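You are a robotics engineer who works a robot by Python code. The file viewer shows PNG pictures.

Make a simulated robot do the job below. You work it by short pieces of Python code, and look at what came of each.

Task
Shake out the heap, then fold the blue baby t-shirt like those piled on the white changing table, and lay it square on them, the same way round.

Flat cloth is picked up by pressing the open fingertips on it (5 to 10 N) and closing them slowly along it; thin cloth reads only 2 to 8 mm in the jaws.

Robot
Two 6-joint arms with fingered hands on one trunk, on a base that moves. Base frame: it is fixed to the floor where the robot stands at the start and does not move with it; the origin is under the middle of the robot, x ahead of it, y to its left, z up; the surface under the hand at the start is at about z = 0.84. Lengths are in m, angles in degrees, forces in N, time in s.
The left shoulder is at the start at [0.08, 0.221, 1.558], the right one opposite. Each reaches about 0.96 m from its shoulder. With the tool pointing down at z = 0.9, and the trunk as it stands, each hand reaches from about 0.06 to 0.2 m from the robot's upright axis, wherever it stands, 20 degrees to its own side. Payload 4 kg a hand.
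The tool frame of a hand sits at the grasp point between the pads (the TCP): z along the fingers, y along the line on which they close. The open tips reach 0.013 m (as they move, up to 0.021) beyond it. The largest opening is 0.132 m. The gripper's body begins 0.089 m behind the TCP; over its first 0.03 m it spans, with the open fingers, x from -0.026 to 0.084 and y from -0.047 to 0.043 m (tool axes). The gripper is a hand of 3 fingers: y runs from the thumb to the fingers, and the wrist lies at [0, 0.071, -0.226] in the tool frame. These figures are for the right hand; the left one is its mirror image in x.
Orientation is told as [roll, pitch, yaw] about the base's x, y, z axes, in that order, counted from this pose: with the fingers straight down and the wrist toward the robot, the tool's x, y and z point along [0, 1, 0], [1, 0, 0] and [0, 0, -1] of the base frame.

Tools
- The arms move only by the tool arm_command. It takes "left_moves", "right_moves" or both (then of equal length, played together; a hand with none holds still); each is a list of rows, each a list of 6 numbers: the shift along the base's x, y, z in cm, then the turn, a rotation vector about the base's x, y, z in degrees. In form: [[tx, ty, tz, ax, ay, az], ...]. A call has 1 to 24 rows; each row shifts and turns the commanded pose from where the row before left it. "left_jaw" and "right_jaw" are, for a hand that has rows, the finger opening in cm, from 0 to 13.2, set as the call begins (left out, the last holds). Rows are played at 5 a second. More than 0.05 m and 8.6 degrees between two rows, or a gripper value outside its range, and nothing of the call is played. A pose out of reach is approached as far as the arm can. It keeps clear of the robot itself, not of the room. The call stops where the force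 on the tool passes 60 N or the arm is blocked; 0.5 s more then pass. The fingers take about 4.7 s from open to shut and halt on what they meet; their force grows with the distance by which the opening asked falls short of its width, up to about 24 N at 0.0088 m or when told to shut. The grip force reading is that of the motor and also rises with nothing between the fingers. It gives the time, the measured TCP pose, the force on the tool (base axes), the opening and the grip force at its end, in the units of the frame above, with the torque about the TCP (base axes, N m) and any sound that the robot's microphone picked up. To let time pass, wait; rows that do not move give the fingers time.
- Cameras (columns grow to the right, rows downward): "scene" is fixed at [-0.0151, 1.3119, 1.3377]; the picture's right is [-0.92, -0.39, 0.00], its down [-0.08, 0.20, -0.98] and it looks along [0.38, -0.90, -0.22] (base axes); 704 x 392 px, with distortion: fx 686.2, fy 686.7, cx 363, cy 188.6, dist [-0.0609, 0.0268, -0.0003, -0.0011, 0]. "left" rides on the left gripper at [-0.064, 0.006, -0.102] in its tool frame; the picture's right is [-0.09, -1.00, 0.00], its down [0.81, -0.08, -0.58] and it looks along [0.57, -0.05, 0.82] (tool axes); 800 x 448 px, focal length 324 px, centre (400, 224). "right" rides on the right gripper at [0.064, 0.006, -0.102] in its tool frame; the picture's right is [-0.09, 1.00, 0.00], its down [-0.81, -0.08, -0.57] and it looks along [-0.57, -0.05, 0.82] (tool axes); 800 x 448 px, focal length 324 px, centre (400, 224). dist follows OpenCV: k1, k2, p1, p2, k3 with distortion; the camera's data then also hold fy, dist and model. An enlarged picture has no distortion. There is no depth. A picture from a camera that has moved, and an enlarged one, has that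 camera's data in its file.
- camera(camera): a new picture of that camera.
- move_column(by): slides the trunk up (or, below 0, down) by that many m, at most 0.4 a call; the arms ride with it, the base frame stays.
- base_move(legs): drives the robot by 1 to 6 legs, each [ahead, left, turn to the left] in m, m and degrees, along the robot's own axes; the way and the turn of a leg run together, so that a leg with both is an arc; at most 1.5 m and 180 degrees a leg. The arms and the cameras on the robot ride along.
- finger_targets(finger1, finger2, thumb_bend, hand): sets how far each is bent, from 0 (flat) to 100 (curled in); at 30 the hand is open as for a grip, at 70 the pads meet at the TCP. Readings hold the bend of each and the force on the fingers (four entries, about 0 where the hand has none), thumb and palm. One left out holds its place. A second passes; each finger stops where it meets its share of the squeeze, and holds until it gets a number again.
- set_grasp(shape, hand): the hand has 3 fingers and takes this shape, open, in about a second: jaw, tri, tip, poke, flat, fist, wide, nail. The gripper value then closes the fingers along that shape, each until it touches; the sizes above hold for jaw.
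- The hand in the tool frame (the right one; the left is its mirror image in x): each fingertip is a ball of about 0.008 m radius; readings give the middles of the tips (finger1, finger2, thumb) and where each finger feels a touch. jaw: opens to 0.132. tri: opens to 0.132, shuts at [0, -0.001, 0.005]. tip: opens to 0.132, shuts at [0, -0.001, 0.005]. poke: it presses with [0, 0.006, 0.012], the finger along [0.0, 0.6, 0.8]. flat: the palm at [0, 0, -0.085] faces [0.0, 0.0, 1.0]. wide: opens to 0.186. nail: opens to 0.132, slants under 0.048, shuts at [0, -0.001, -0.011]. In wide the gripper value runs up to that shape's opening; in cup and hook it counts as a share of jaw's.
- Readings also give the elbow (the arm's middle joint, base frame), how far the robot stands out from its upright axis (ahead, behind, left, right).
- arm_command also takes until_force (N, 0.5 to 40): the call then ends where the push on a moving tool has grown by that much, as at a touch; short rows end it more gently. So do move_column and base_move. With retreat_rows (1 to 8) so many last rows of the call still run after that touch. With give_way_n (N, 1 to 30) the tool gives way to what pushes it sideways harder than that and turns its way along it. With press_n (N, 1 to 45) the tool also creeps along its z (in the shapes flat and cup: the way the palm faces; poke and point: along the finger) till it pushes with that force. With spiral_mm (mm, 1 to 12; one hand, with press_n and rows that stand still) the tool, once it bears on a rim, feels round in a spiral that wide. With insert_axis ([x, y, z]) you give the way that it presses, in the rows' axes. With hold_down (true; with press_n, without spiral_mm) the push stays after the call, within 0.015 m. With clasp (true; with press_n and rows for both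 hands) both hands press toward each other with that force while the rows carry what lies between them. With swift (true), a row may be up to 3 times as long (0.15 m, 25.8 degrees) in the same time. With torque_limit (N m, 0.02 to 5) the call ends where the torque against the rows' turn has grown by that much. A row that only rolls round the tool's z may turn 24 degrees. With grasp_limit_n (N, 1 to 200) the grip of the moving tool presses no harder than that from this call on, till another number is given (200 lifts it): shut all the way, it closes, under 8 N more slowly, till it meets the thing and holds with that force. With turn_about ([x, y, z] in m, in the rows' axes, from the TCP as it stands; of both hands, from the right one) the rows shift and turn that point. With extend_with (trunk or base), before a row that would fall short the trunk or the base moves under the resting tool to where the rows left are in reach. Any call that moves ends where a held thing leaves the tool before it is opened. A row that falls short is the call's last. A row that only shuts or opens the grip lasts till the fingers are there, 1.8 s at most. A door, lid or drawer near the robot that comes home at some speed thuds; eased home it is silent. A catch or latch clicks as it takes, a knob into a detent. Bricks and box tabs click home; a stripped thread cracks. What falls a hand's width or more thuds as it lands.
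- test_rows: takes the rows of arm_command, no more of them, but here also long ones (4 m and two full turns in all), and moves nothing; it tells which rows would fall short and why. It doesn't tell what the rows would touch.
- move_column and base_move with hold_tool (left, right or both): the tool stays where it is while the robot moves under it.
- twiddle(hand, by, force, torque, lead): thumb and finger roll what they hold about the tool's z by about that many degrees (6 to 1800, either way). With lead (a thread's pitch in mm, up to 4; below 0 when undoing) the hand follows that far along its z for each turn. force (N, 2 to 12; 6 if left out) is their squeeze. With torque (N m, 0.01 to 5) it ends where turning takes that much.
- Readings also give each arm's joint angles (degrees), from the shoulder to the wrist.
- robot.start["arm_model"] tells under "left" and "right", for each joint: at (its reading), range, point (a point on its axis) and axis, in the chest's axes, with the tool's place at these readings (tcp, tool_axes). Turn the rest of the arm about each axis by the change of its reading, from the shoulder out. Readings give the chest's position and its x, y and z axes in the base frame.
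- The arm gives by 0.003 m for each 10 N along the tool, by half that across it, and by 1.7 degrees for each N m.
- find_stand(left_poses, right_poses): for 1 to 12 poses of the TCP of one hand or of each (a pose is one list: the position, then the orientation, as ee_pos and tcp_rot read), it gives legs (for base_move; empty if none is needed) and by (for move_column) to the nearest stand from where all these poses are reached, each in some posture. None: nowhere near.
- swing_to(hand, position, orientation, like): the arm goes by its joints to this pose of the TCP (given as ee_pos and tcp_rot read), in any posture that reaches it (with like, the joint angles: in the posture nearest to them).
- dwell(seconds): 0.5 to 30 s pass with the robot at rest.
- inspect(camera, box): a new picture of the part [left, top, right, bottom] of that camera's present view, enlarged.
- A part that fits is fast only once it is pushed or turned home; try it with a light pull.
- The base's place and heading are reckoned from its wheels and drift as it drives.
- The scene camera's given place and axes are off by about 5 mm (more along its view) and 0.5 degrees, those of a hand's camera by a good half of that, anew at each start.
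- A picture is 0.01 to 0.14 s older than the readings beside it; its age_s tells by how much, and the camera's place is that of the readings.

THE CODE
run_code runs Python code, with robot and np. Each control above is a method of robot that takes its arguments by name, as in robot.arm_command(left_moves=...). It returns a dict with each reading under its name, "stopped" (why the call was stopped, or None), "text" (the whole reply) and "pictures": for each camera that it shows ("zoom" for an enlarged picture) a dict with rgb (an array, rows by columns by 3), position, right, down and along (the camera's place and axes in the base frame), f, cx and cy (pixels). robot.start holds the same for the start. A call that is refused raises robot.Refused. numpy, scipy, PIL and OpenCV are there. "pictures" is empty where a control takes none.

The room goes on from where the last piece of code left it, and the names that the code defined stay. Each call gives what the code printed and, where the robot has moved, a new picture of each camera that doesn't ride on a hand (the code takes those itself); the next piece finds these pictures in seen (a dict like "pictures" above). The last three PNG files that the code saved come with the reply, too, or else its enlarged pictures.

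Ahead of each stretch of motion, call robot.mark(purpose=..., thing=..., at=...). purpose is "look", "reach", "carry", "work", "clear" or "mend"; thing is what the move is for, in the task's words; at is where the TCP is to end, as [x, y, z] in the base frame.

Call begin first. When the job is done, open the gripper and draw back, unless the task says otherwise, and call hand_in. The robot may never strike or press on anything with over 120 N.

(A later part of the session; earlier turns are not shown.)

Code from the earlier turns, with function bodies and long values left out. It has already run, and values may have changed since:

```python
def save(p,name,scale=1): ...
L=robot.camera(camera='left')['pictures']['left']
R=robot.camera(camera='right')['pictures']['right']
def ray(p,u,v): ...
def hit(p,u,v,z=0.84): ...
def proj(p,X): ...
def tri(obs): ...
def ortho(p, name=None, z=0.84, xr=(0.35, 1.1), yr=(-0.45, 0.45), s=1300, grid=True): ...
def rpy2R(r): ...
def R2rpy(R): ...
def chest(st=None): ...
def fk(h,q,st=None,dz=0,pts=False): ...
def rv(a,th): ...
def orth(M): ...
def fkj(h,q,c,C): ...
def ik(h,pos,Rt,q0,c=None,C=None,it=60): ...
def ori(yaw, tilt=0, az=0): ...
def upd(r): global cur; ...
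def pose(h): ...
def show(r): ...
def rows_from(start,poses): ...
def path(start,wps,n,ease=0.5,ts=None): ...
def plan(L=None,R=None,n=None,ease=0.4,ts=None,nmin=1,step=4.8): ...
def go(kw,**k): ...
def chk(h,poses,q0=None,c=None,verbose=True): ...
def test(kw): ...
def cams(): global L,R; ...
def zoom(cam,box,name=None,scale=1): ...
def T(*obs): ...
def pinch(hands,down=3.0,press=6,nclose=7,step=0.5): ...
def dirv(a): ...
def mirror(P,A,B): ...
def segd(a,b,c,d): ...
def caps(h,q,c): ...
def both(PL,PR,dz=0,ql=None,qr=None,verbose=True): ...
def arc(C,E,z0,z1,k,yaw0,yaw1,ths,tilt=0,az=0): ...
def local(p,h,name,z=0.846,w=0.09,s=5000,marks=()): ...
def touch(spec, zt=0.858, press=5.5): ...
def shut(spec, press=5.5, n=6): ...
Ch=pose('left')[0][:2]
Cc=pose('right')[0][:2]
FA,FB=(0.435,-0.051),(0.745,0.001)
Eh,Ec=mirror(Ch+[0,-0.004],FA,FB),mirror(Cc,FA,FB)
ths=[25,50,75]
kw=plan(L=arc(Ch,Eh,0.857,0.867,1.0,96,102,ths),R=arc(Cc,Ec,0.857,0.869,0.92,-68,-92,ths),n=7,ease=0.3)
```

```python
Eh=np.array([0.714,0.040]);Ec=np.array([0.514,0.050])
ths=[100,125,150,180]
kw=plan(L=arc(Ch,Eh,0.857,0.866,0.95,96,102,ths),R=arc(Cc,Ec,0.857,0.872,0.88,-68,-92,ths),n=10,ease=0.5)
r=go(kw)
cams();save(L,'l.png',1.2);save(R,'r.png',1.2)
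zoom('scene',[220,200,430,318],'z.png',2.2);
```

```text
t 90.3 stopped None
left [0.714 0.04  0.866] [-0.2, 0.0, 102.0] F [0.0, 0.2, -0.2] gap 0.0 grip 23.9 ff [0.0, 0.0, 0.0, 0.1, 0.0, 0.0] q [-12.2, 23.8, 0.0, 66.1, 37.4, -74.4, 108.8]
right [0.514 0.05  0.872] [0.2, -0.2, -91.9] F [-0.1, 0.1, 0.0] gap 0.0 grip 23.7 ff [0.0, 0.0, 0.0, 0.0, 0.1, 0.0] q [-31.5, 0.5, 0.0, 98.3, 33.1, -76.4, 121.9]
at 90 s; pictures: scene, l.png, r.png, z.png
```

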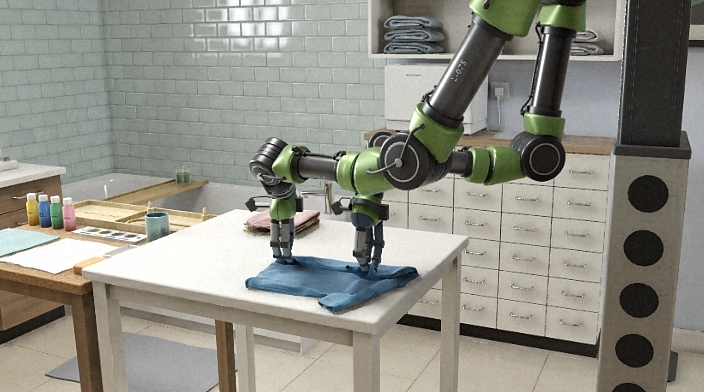

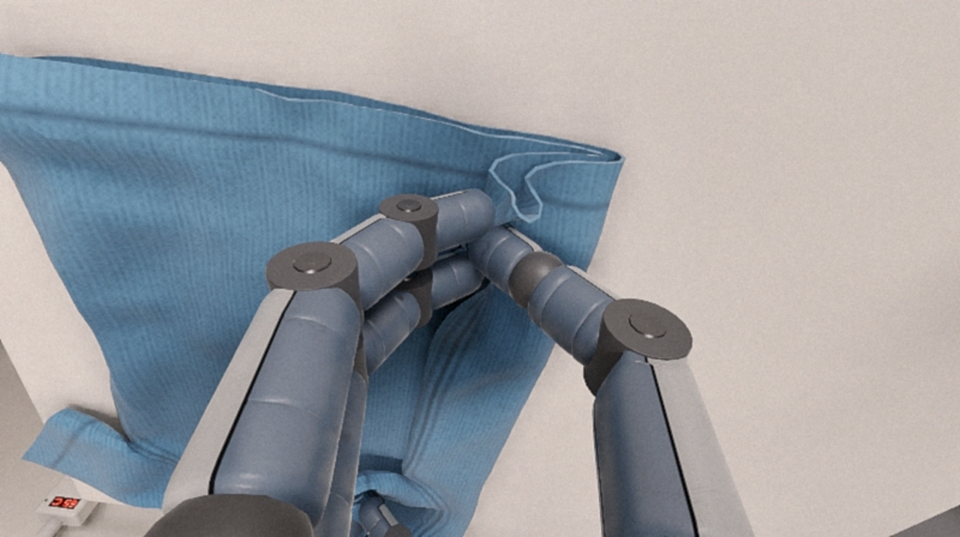

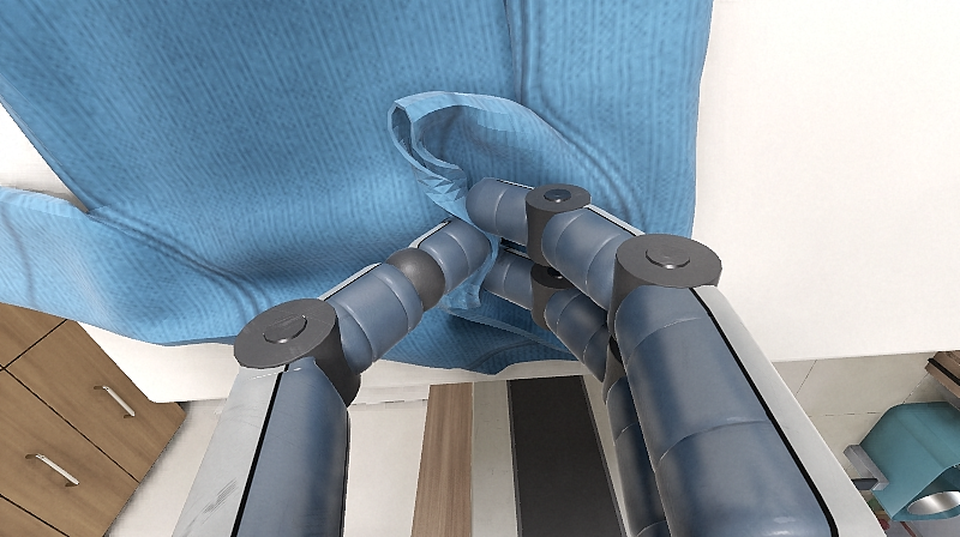

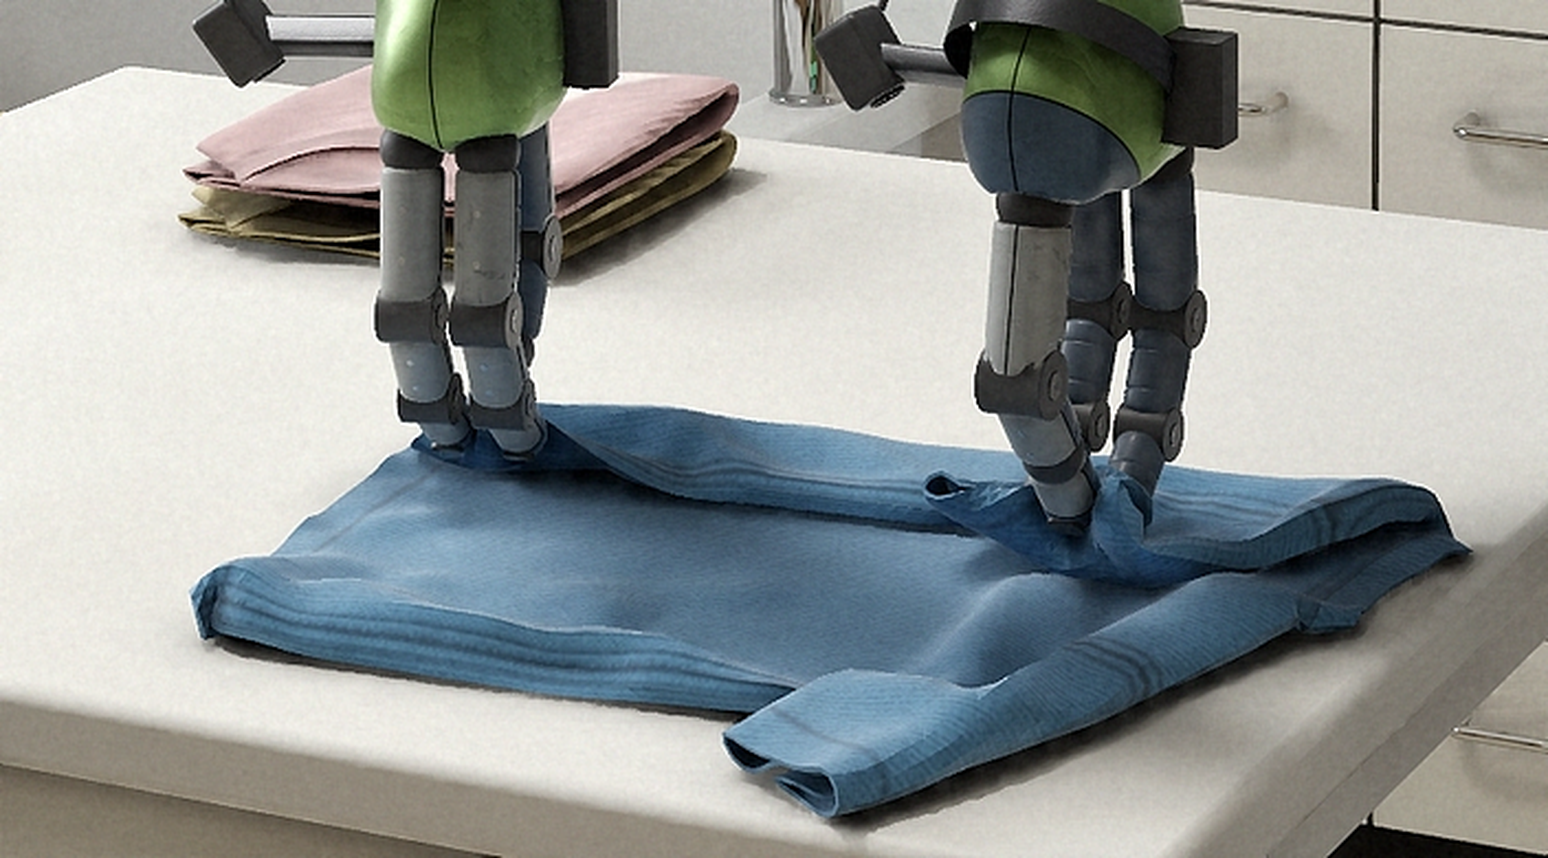

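```python
ortho(L,'a.png',z=0.847,xr=(0.40,0.80),yr=(-0.10,0.25),s=2600);ortho(R,'b.png',z=0.849,xr=(0.40,0.62),yr=(-0.10,0.25),s=2600);
```

```text
at 90 s; pictures: a.png, b.png
```

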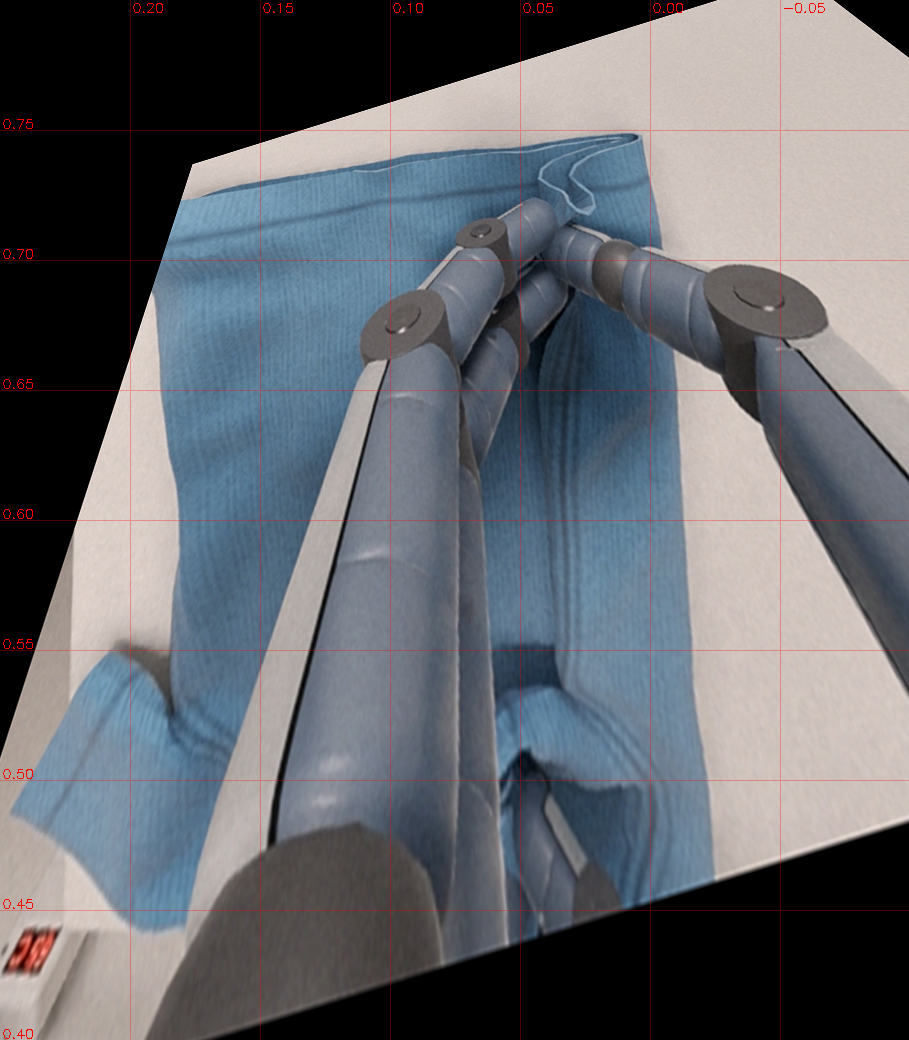

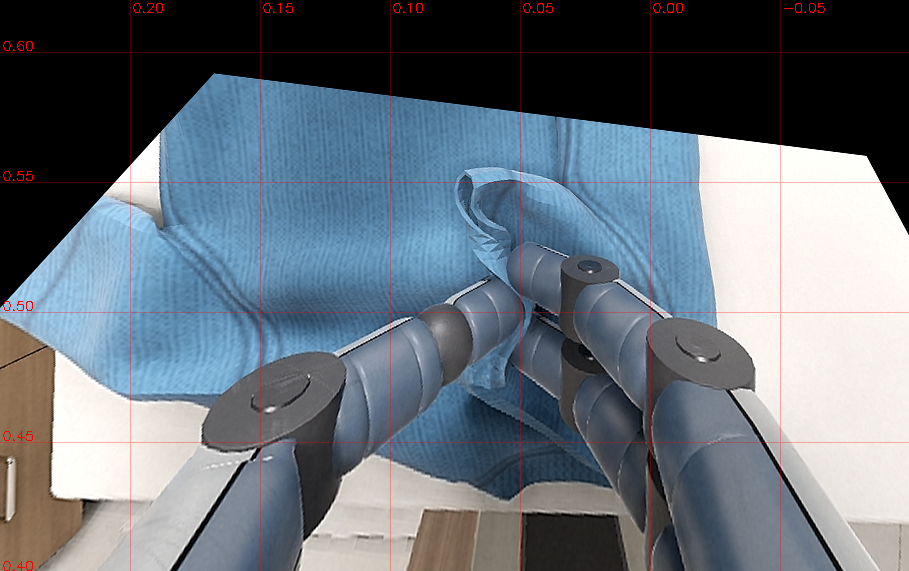

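```python
robot.mark(purpose='clear',thing='blue baby t-shirt, right side',at=[0.52,0.09,0.90])
v=dirv(100)
rl=[[v[0]*s,v[1]*s,dz,0,0,0] for s,dz in [(0.5,0),(0.6,0),(0.6,0),(0.6,0),(0.6,0),(0.6,0),(0.6,0.1),(0.5,0.5),(0.4,1.2),(0.3,1.6)]]
v=dirv(85)
rr=[[v[0]*s,v[1]*s,dz,0,0,0] for s,dz in [(0.5,0),(0.6,0),(0.6,0),(0.6,0),(0.6,0),(0.6,0),(0.6,0.1),(0.5,0.5),(0.3,1.2),(0.1,1.6)]]
r=go(dict(left_moves=rl,right_moves=rr),left_jaw=3.6,right_jaw=3.6)
cams();save(L,'l.png',1.2);save(R,'r.png',1.2)
zoom('scene',[220,200,430,318],'z.png',2.2);
```

```text
t 92.8 stopped None
left [0.705 0.093 0.9  ] [-0.2, 0.0, 102.0] F [0.3, -0.3, -0.1] gap 0.0372 grip 0.1 ff [0.0, 0.1, 0.0, 0.0, 0.1, 0.1] q [-6.6, 20.4, 0.0, 77.1, 37.7, -83.7, 108.9]
right [0.518 0.101 0.906] [0.2, -0.2, -91.9] F [-0.1, 0.0, -0.7] gap 0.0359 grip 0.3 ff [0.0, 0.0, 0.1, 0.0, 0.1, 0.0] q [-37.1, 5.7, 0.0, 97.8, 30.4, -77.6, 129.1]
at 93 s; pictures: scene, l.png, r.png, z.png
```

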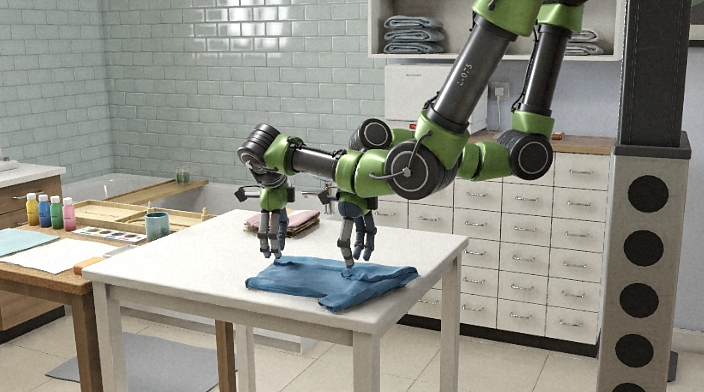

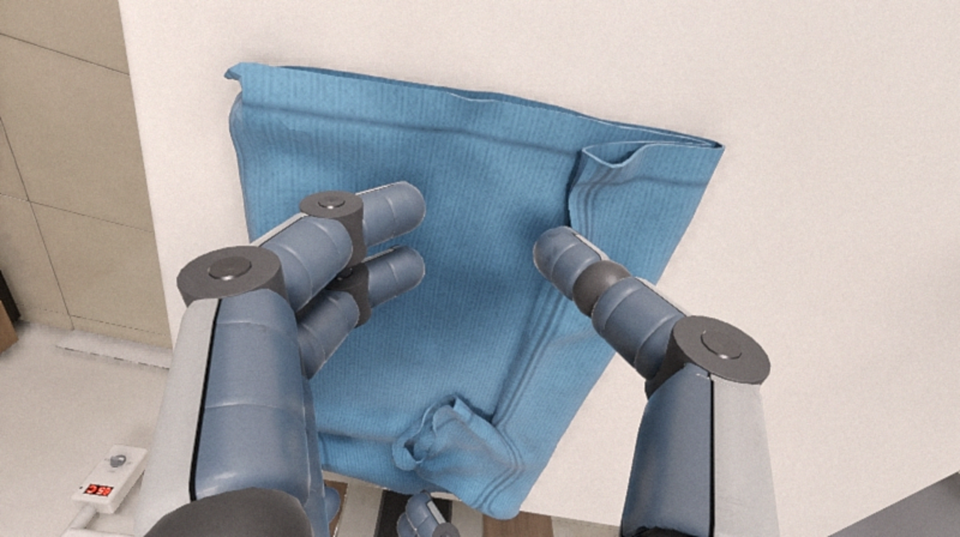

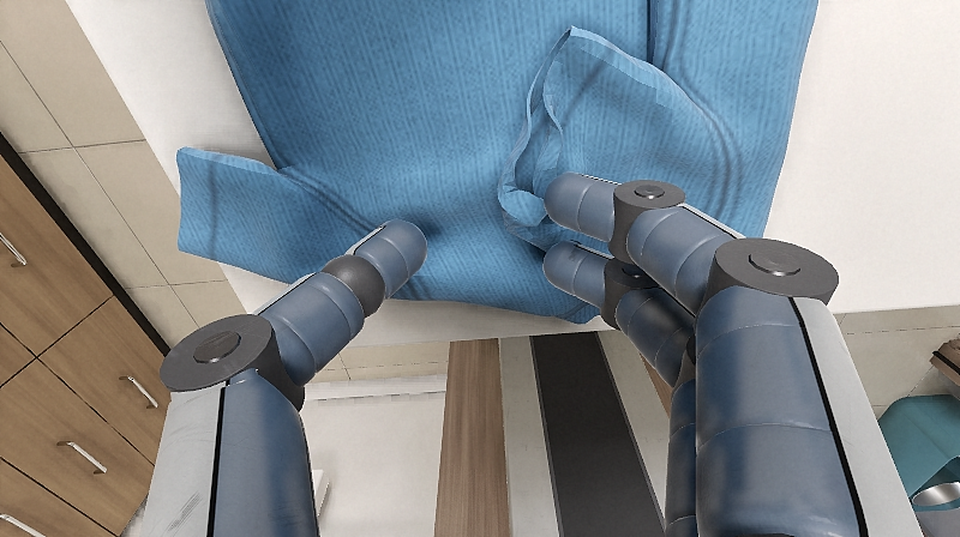

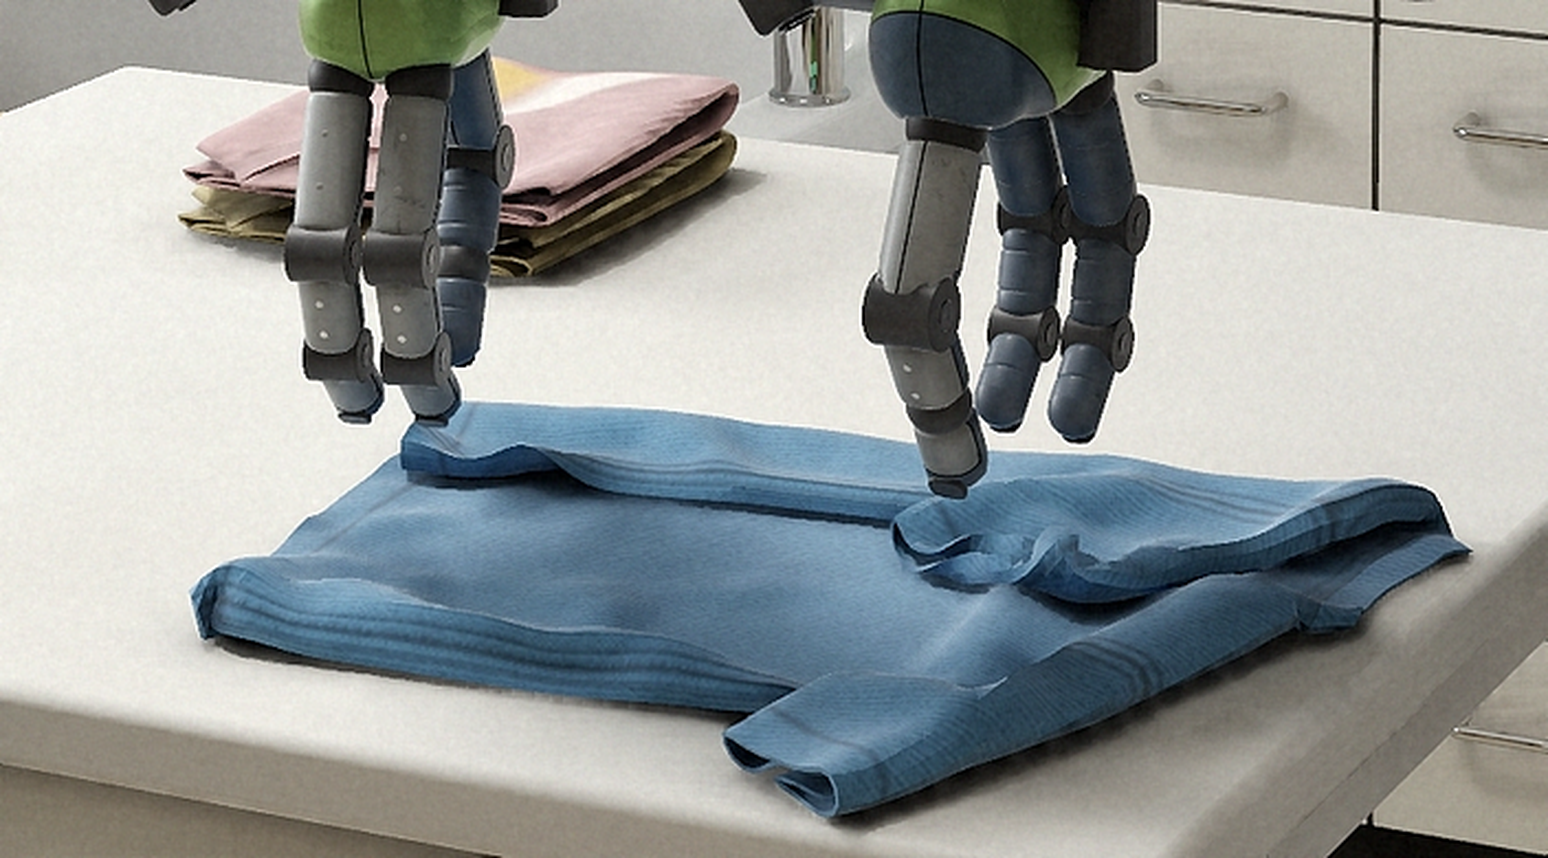

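```python
FA,FB=(0.453,0.121),(0.731,0.159)
Ch=np.array([0.700,0.172]);Cc=np.array([0.504,0.197])+0.009*dirv(75)
Eh,Ec=mirror(Ch,FA,FB),mirror(Cc,FA,FB);print(Ch,Eh,Cc,Ec)
for dz,yw,tl in ((0,-84,0),(0,-84,6),(-0.04,-84,0),(0,-100,0)):
    print(dz,yw,tl)
    both([((0.511,0.223,0.855),ori(78))]+arc(Cc,Ec,0.856,0.875,0.9,78,116,[0,60,120,180]),[((0.698,0.19,0.855),ori(yw,tl,6))]+arc(Ch,Eh,0.856,0.867,0.9,yw,yw,[0,60,120,180],tl,6),dz)
print('no swap')
both([((0.698,0.19,0.855),ori(96))],[((0.511,0.223,0.855),ori(-102))])
```

```text
[0.7   0.172] [0.705 0.138] [0.506 0.206] [0.527 0.054]
0 -84 0
[0.511 0.223 0.855] [  12   -4  100   39 -110   75] 0.0 | [0.698 0.19  0.855] [-33  51  16  45 -54  94] 0.9 | clear 0.051 cam-wrist
[0.506 0.206 0.856] [   9   -5  101   39 -108   78] 0.0 | [0.7   0.172 0.856] [-31  51  16  44 -56  93] 0.4 | clear 0.061 cam-wrist
[0.512 0.168 0.921] [   3   -7  114   42 -104   99] 0.0 | [0.701 0.164 0.872] [-31  47  27  42 -62  98] 0.0 | clear 0.058 cam-wrist
[0.522 0.092 0.93 ] [-10  -6 115  36 -90 120] 0.0 | [0.703 0.147 0.878] [-29  43  35  40 -66 100] 0.0 | clear 0.040 wrist-fore
[0.527 0.054 0.875] [-18  -7 106  29 -72 132] 0.0 | [0.705 0.138 0.867] [-28  43  33  41 -65  98] 0.0 | clear 0.048 wrist-fore
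0 -84 6
[0.511 0.223 0.855] [  12   -4  100   39 -110   75] 0.0 | [0.698 0.19  0.855] [-34  46  26  41 -54  96] 0.0 | clear 0.045 cam-wrist
[0.506 0.206 0.856] [   9   -5  101   39 -108   78] 0.0 | [0.7   0.172 0.856] [-32  42  33  40 -57  97] 0.0 | clear 0.051 cam-wrist
[0.512 0.168 0.921] [   3   -7  114   42 -104   99] 0.0 | [0.701 0.164 0.872] [-32  39  42  38 -62 100] 0.0 | clear 0.044 cam-wrist
[0.522 0.092 0.93 ] [-10  -6 115  36 -90 120] 0.0 | [0.703 0.147 0.878] [-30  36  47  38 -65 101] 0.0 | clear 0.023 wrist-fore
[0.527 0.054 0.875] [-18  -7 106  29 -72 132] 0.0 | [0.705 0.138 0.867] [-29  36  45  38 -64  99] 0.0 | clear 0.030 wrist-fore
-0.04 -84 0
[0.511 0.223 0.855] [  12   -4  106   40 -115   80] 0.0 | [0.698 0.19  0.855] [-33  48  29  40 -63 102] 0.0 | clear 0.058 cam-wrist
[0.506 0.206 0.856] [   9   -5  108   41 -113   82] 0.0 | [0.7   0.172 0.856] [-31  44  36  39 -66 103] 0.0 | clear 0.064 cam-wrist
[0.512 0.168 0.921] [   3   -5  119   43 -110  104] 0.0 | [0.701 0.164 0.872] [-31  42  43  38 -70 106] 0.0 | clear 0.058 cam-wrist
[0.522 0.092 0.93 ] [-10  -5 120  36 -96 124] 0.0 | [0.703 0.147 0.878] [-29  40  47  38 -73 106] 0.0 | clear 0.027 wrist-fore
[0.527 0.054 0.875] [-18  -6 112  28 -77 135] 0.0 | [0.705 0.138 0.867] [-28  40  46  39 -73 105] 0.0 | clear 0.033 wrist-fore
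0 -100 0
[0.511 0.223 0.855] [  12   -4  100   39 -110   75] 0.0 | [0.698 0.19  0.855] [-34  49  20  40 -46 111] 0.0 | clear 0.058 cam-wrist
[0.506 0.206 0.856] [   9   -5  101   39 -108   78] 0.0 | [0.7   0.172 0.856] [-32  44  30  38 -51 114] 0.0 | clear 0.065 cam-wrist
[0.512 0.168 0.921] [   3   -7  114   42 -104   99] 0.0 | [0.701 0.164 0.872] [-32  40  40  35 -56 118] 0.0 | clear 0.055 cam-wrist
[0.522 0.092 0.93 ] [-10  -6 115  36 -90 120] 0.0 | [0.703 0.147 0.878] [-30  38  45  35 -59 118] 0.0 | clear 0.025 wrist-fore
[0.527 0.054 0.875] [-18  -7 106  29 -72 132] 0.0 | [0.705 0.138 0.867] [-29  38  43  36 -58 116] 0.0 | clear 0.032 wrist-fore
no swap
[0.698 0.19  0.855] [  4  21  67  40 -88  91] 0.0 | [0.511 0.223 0.855] [-50  17  73  22 -56 145] 0.0 | clear -0.009 fore-wrist
at 93 s; pictures: none, as the robot has not moved
```

```python
wl=[((0.685,0.17,0.915),ori(98,0)),((0.61,0.235,0.92),ori(92,0)),((0.535,0.24,0.91),ori(85,0)),((0.511,0.223,0.89),ori(80,0))]
wr=[((0.535,0.075,0.92),ori(-92,1)),((0.60,0.065,0.925),ori(-92,2)),((0.675,0.115,0.915),ori(-92,3)),((0.698,0.188,0.888),ori(-92,4))]
ts=[1,2,3,4]
both(path(pose('left'),wl,12,0.4,ts),path(pose('right'),wr,12,0.4,ts))
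both([((0.511,0.223,0.855),ori(80))],[((0.698,0.19,0.855),ori(-92,4))])
kw=plan(L=wl,R=wr,ease=0.4,n=14,ts=ts);test(kw)
```

```text
[0.704 0.112 0.905] [ -5  21  77  38 -86 107] 0.0 | [0.519 0.093 0.91 ] [-36   6  98  31 -78 128] 0.0 | clear 0.034 fore-wrist
[0.699 0.134 0.909] [ -2  20  79  39 -89 105] 0.0 | [0.523 0.085 0.914] [-35   5  99  31 -80 128] 0.0 | clear 0.051 fore-wrist
[0.69  0.158 0.914] [  1  19  81  40 -93 102] 0.0 | [0.531 0.078 0.919] [-33   6 100  32 -81 127] 0.0 | clear 0.059 wrist-cam
[0.676 0.185 0.916] [  4  17  84  40 -97  99] 0.0 | [0.543 0.072 0.921] [-32   7  99  32 -81 125] 0.0 | clear 0.068 wrist-cam
[0.645 0.217 0.919] [   8   13   90   41 -102   96] 0.0 | [0.569 0.067 0.924] [-30  10  96  33 -82 123] 0.0 | clear 0.074 wrist-wrist
[0.61  0.235 0.92 ] [  11    9   96   42 -107   93] 0.0 | [0.6   0.065 0.925] [-28  13  91  34 -82 121] 0.0 | clear 0.075 wrist-wrist
[0.576 0.238 0.918] [  12    5  101   42 -110   90] 0.0 | [0.634 0.077 0.923] [-27  19  83  34 -80 119] 0.0 | clear 0.073 wrist-wrist
[0.545 0.24  0.913] [  13    1  105   42 -113   87] 0.0 | [0.665 0.102 0.918] [-28  25  73  34 -76 117] 0.0 | clear 0.076 cam-wrist
[0.529 0.239 0.908] [  14   -1  106   41 -114   85] 0.0 | [0.681 0.125 0.912] [-29  29  65  34 -72 116] 0.0 | clear 0.068 cam-wrist
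[0.519 0.235 0.902] [  14   -3  107   41 -114   83] 0.0 | [0.691 0.148 0.904] [-31  33  57  34 -67 115] 0.0 | clear 0.061 cam-wrist
[0.513 0.229 0.895] [  13   -4  107   41 -114   82] 0.0 | [0.696 0.169 0.896] [-32  37  49  35 -63 113] 0.0 | clear 0.055 cam-wrist
[0.511 0.223 0.89 ] [  12   -4  106   40 -113   81] 0.0 | [0.698 0.188 0.888] [-34  40  42  35 -58 112] 0.0 | clear 0.049 cam-wrist
[0.511 0.223 0.855] [  12   -5  100   39 -108   77] 0.0 | [0.698 0.19  0.855] [-34  45  27  40 -50 105] 0.0 | clear 0.049 cam-wrist
14 rows: every row is in reach
at 93 s; pictures: scene
```

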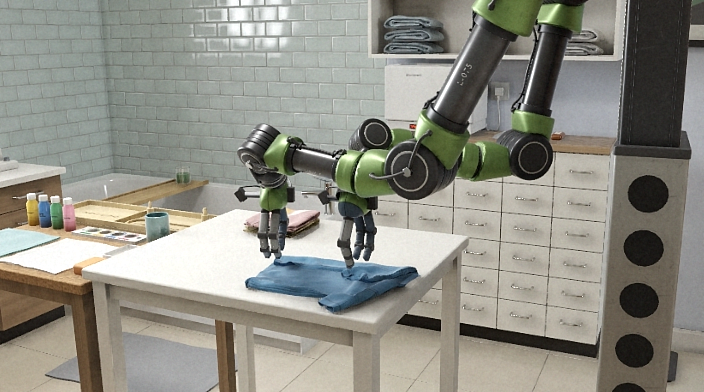

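```python
wl=[((0.685,0.17,0.915),ori(100,0)),((0.61,0.232,0.917),ori(98,0)),((0.535,0.238,0.905),ori(92,0)),((0.511,0.226,0.889),ori(86,0))]
kw=plan(L=wl,R=wr,ease=0.4,n=13,ts=ts)
robot.mark(purpose='reach',thing='blue baby t-shirt, left hem corner and cuff',at=[0.511,0.226,0.856])
r=go(kw,left_jaw=3.8,right_jaw=4.0)
cams();local(L,'left','a.png',z=0.852);local(R,'right','b.png',z=0.85);save(R,'r.png',1.3)
```

```text
t 96.1 stopped None
left [0.511 0.226 0.889] [-0.2, -0.1, 86.0] F [0.9, 0.1, -0.1] gap 0.0389 grip 0.0 ff [0.0, 0.1, 0.0, 0.1, 0.1, 0.0] q [12.5, -6.0, 0.0, 107.9, 40.7, -109.4, 84.9]
right [0.698 0.188 0.888] [4.1, 0.1, -92.2] F [-0.5, -0.7, -0.2] gap 0.0394 grip 0.1 ff [0.1, 0.1, 0.0, 0.0, 0.0, 0.0] q [-34.2, 39.1, 0.0, 44.2, 34.5, -59.1, 113.2]
at 96 s; pictures: scene, a.png, b.png, r.png
```

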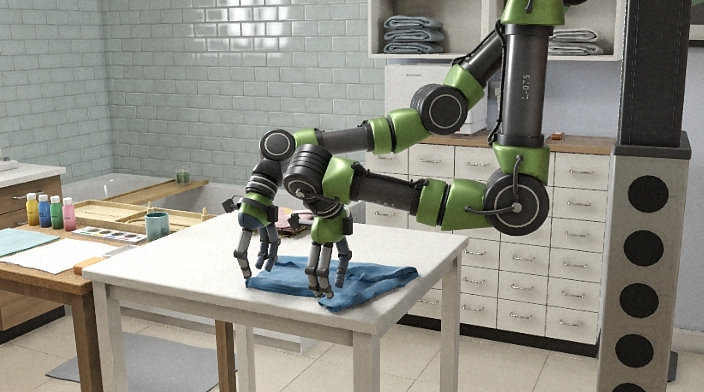

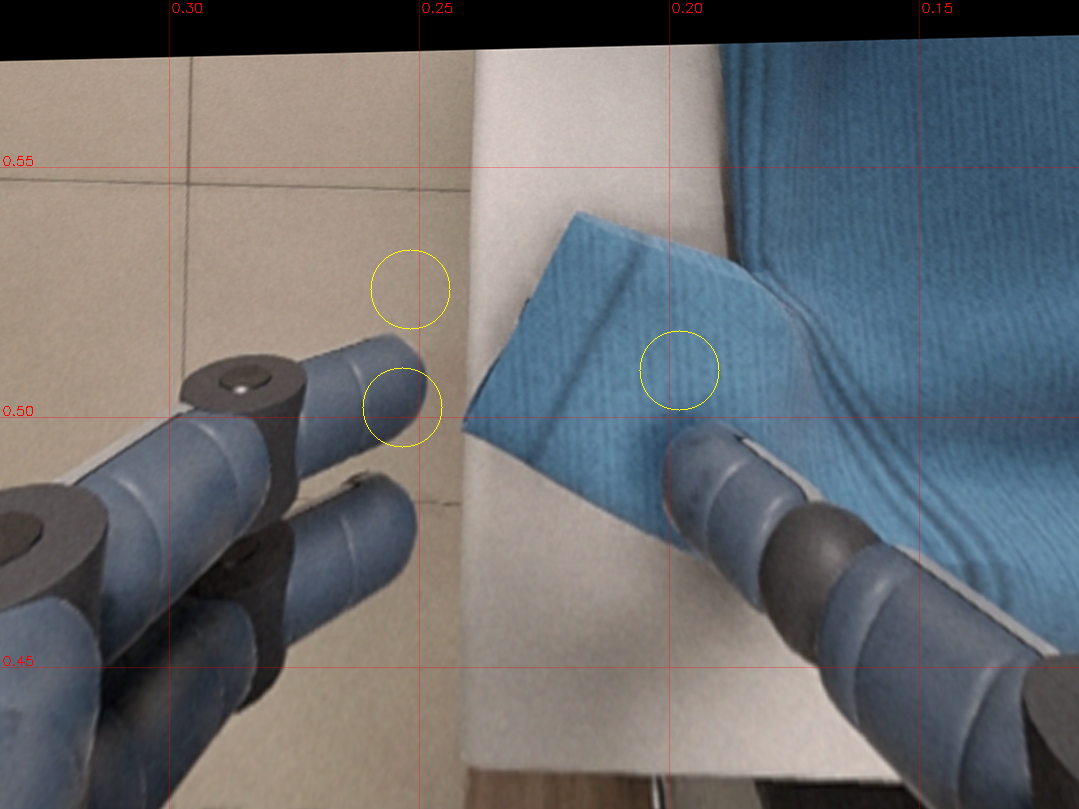

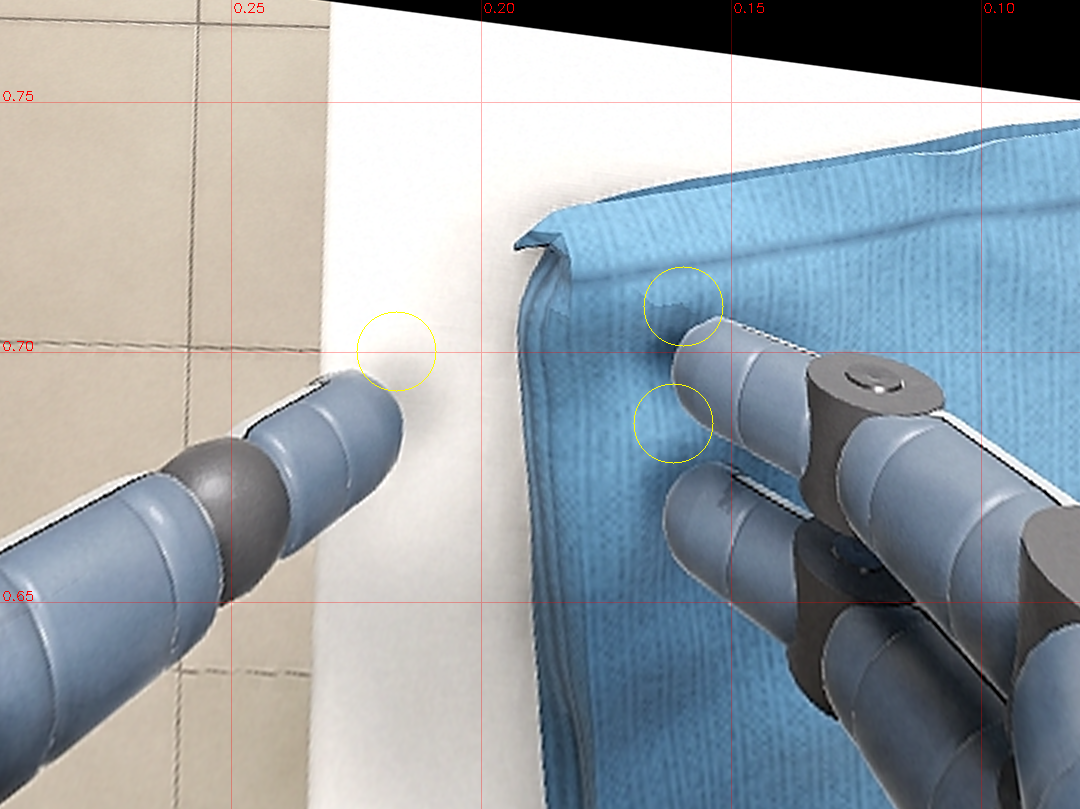

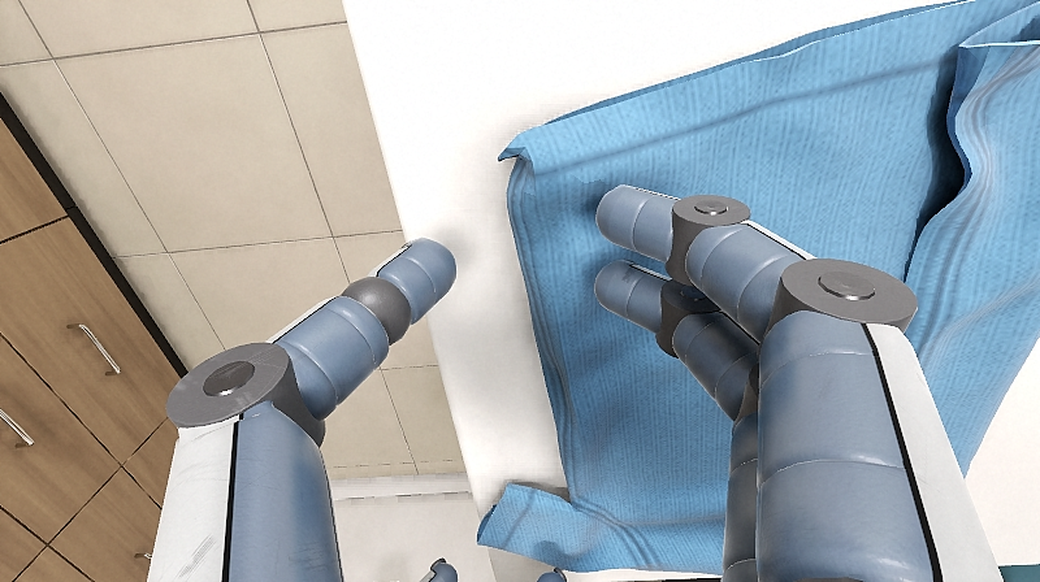

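```python
touch({'left':(0.511,0.227),'right':(0.699,0.195)},zt=0.860)
shut({'left':-0.018*dirv(86),'right':0.018*dirv(-92)},n=5)
cams();save(L,'l.png',1.2);save(R,'r.png',1.2)
zoom('scene',[220,200,430,318],'z.png',2.2);
```

```text
t 98.5 stopped stopped in row 7 (left hand): the force on the tool changed by as much as was asked; the commanded pose now lies on the row's line, as far along as the tool got
left [0.511 0.228 0.857] [-0.2, 0.0, 86.0] F [-0.3, -0.2, 2.3] gap 0.0376 grip 0.1 ff [0.1, 0.1, 0.0, 0.0, 0.0, 0.1] q [13.0, -6.1, 0.0, 102.8, 39.8, -105.7, 81.0]
right [0.699 0.195 0.857] [4.0, 0.0, -92.2] F [-0.5, 0.3, 2.1] gap 0.0394 grip 0.1 ff [0.0, 0.1, 0.0, 0.0, 0.0, 0.1] q [-34.7, 44.2, 0.0, 29.4, 38.3, -51.1, 106.7]
t 99.4 stopped None
left [0.511 0.228 0.857] [-0.3, 0.1, 86.1] F [-0.2, -0.1, 4.0] gap 0.0381 grip 0.1 ff [0.0, 0.0, 0.1, 0.0, 0.0, 0.0] q [13.0, -6.1, 0.0, 102.6, 39.8, -105.6, 80.9]
right [0.699 0.196 0.857] [4.0, -0.1, -92.2] F [-1.5, -0.1, 3.6] gap 0.0398 grip 0.0 ff [0.0, 0.1, 0.0, 0.1, 0.0, 0.1] q [-34.7, 45.0, 0.0, 27.7, 38.6, -50.4, 106.1]
t 101.5 stopped None
left [0.51  0.209 0.857] [-0.3, -0.1, 86.1] F [0.7, 1.2, 8.4] gap 0.0 grip 3.9 ff [0.0, 0.0, 0.0, 0.1, 0.1, 0.0] q [10.0, -6.8, 0.0, 103.3, 39.9, -103.6, 83.2]
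right [0.699 0.177 0.857] [4.1, 0.0, -92.1] F [-0.8, -1.3, 6.7] gap 0.0 grip 12.8 ff [0.1, 0.0, 0.0, 0.0, 0.7, 0.0] q [-33.2, 40.7, 0.0, 35.7, 37.4, -54.2, 107.4]
left [[-0.0125, 0.0042, 0.0072], [0.0124, 0.0082, 0.0071], [0.0, -0.0103, 0.004]]
right [[0.0122, 0.0067, 0.0064], [-0.0116, 0.0068, 0.0054], [-0.0006, -0.0072, 0.0053]]
at 102 s; pictures: scene, l.png, r.png, z.png
```

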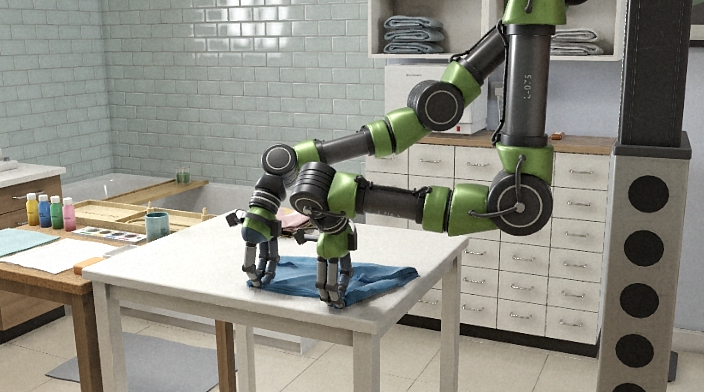

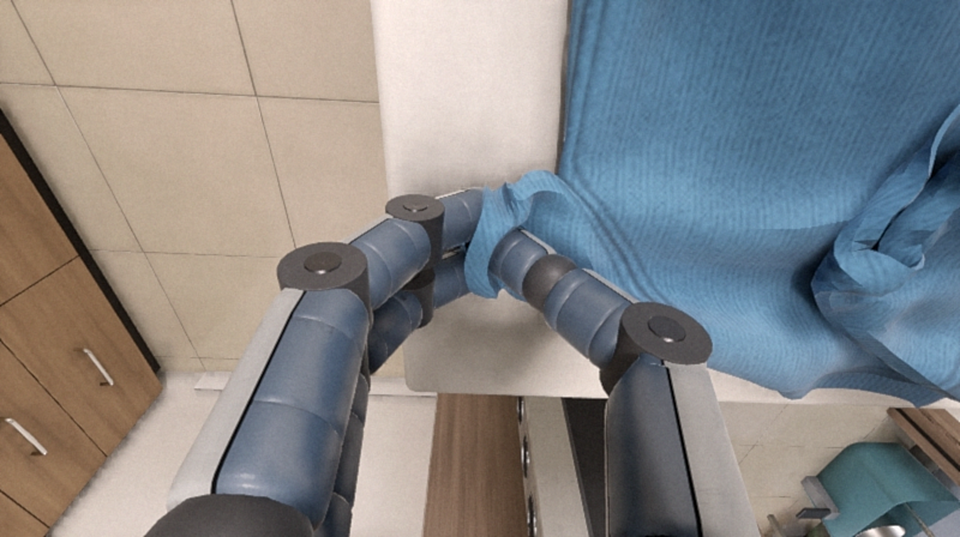

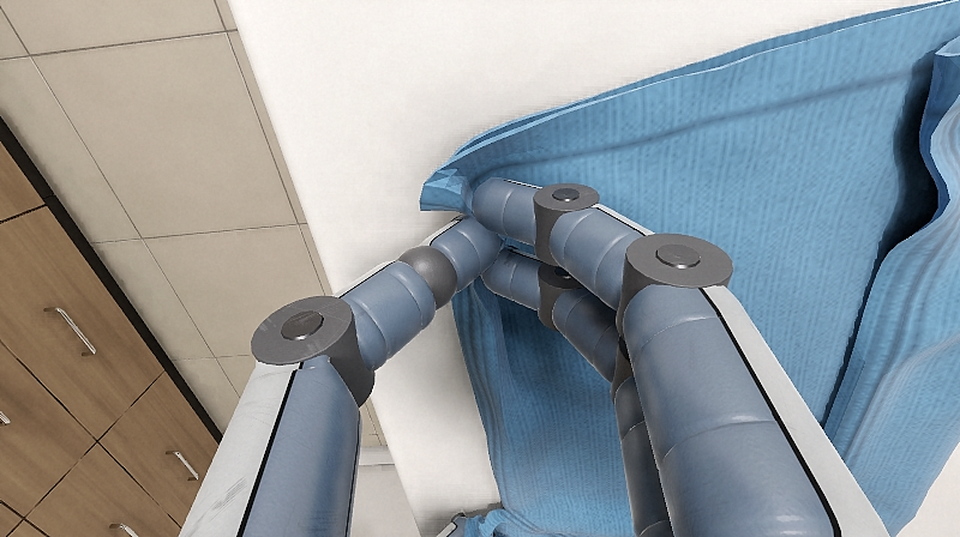

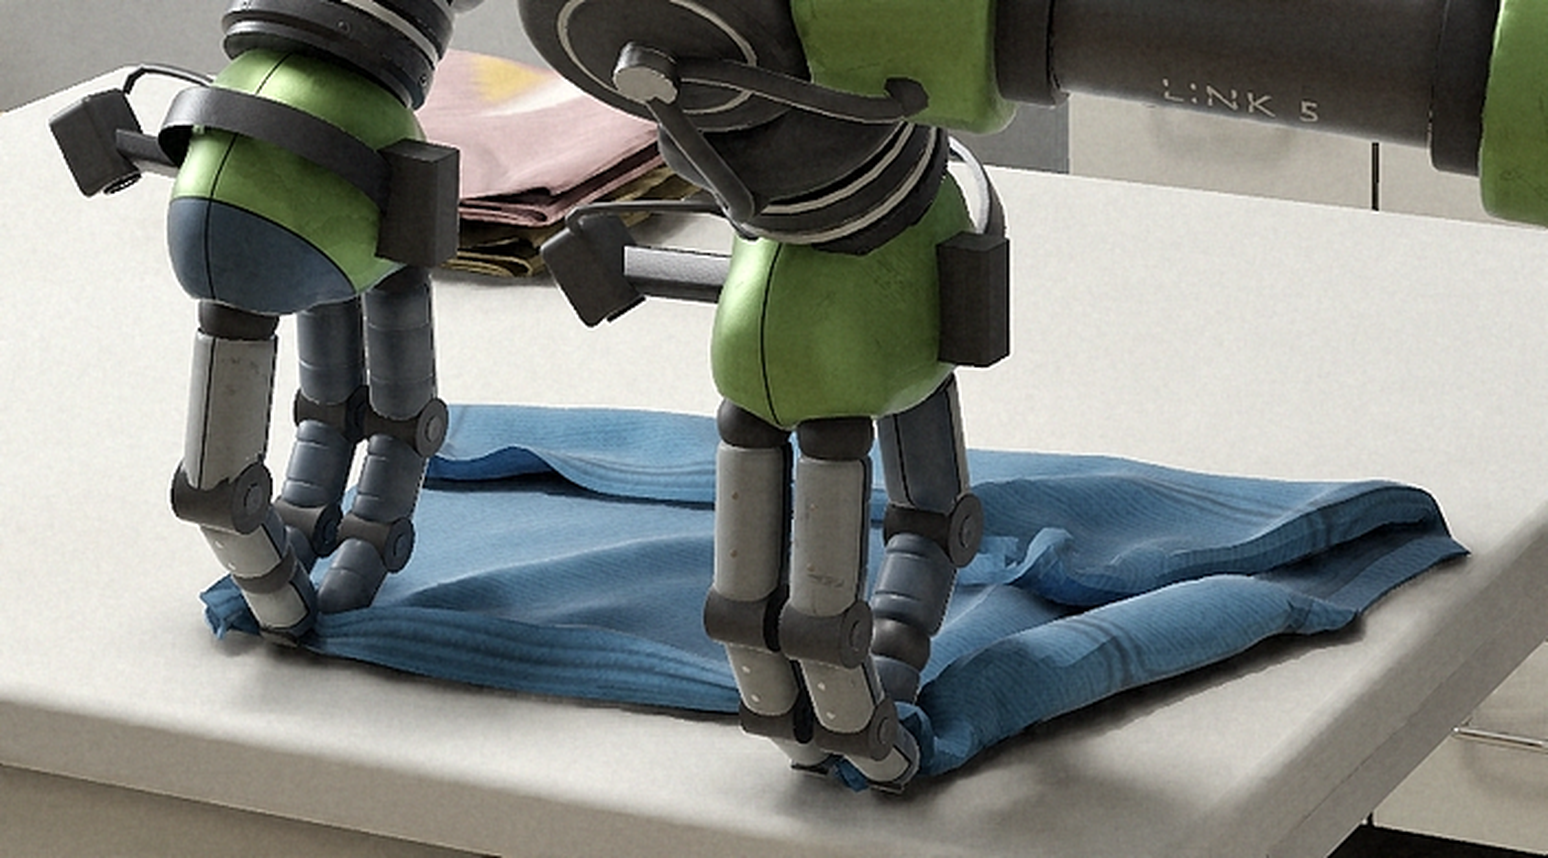

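```python
r=go(dict(left_moves=[[0,0,0,0,0,0]]*2,right_moves=[[0,0,0,0,0,0]]*2));print(r['left_fingertips'],r['right_fingertips'])
zoom('right',[320,120,480,260],'a.png',1.6);zoom('scene',[238,262,288,295],'c.png',1.7);
```

```text
t 102.6 stopped None
left [0.51  0.209 0.856] [-0.3, -0.1, 86.0] F [0.8, -0.6, 5.0] gap 0.0 grip 23.8 ff [0.0, 0.0, 0.1, 0.0, 0.0, 0.1] q [10.0, -6.9, 0.0, 103.2, 39.9, -103.5, 83.1]
right [0.699 0.177 0.856] [4.1, 0.1, -92.1] F [-0.3, -1.1, 6.2] gap 0.0 grip 23.9 ff [0.1, 0.0, 0.0, 0.1, 0.1, 0.0] q [-33.2, 40.6, 0.0, 35.8, 37.4, -54.2, 107.4]
[[-0.0122, 0.0023, 0.0062], [0.0126, 0.0041, 0.0049], [-0.0005, -0.0096, 0.0029]] [[0.0119, 0.0052, 0.006], [-0.0116, 0.0053, 0.0052], [-0.0009, -0.0043, 0.004]]
at 103 s; pictures: scene, a.png, c.png
```

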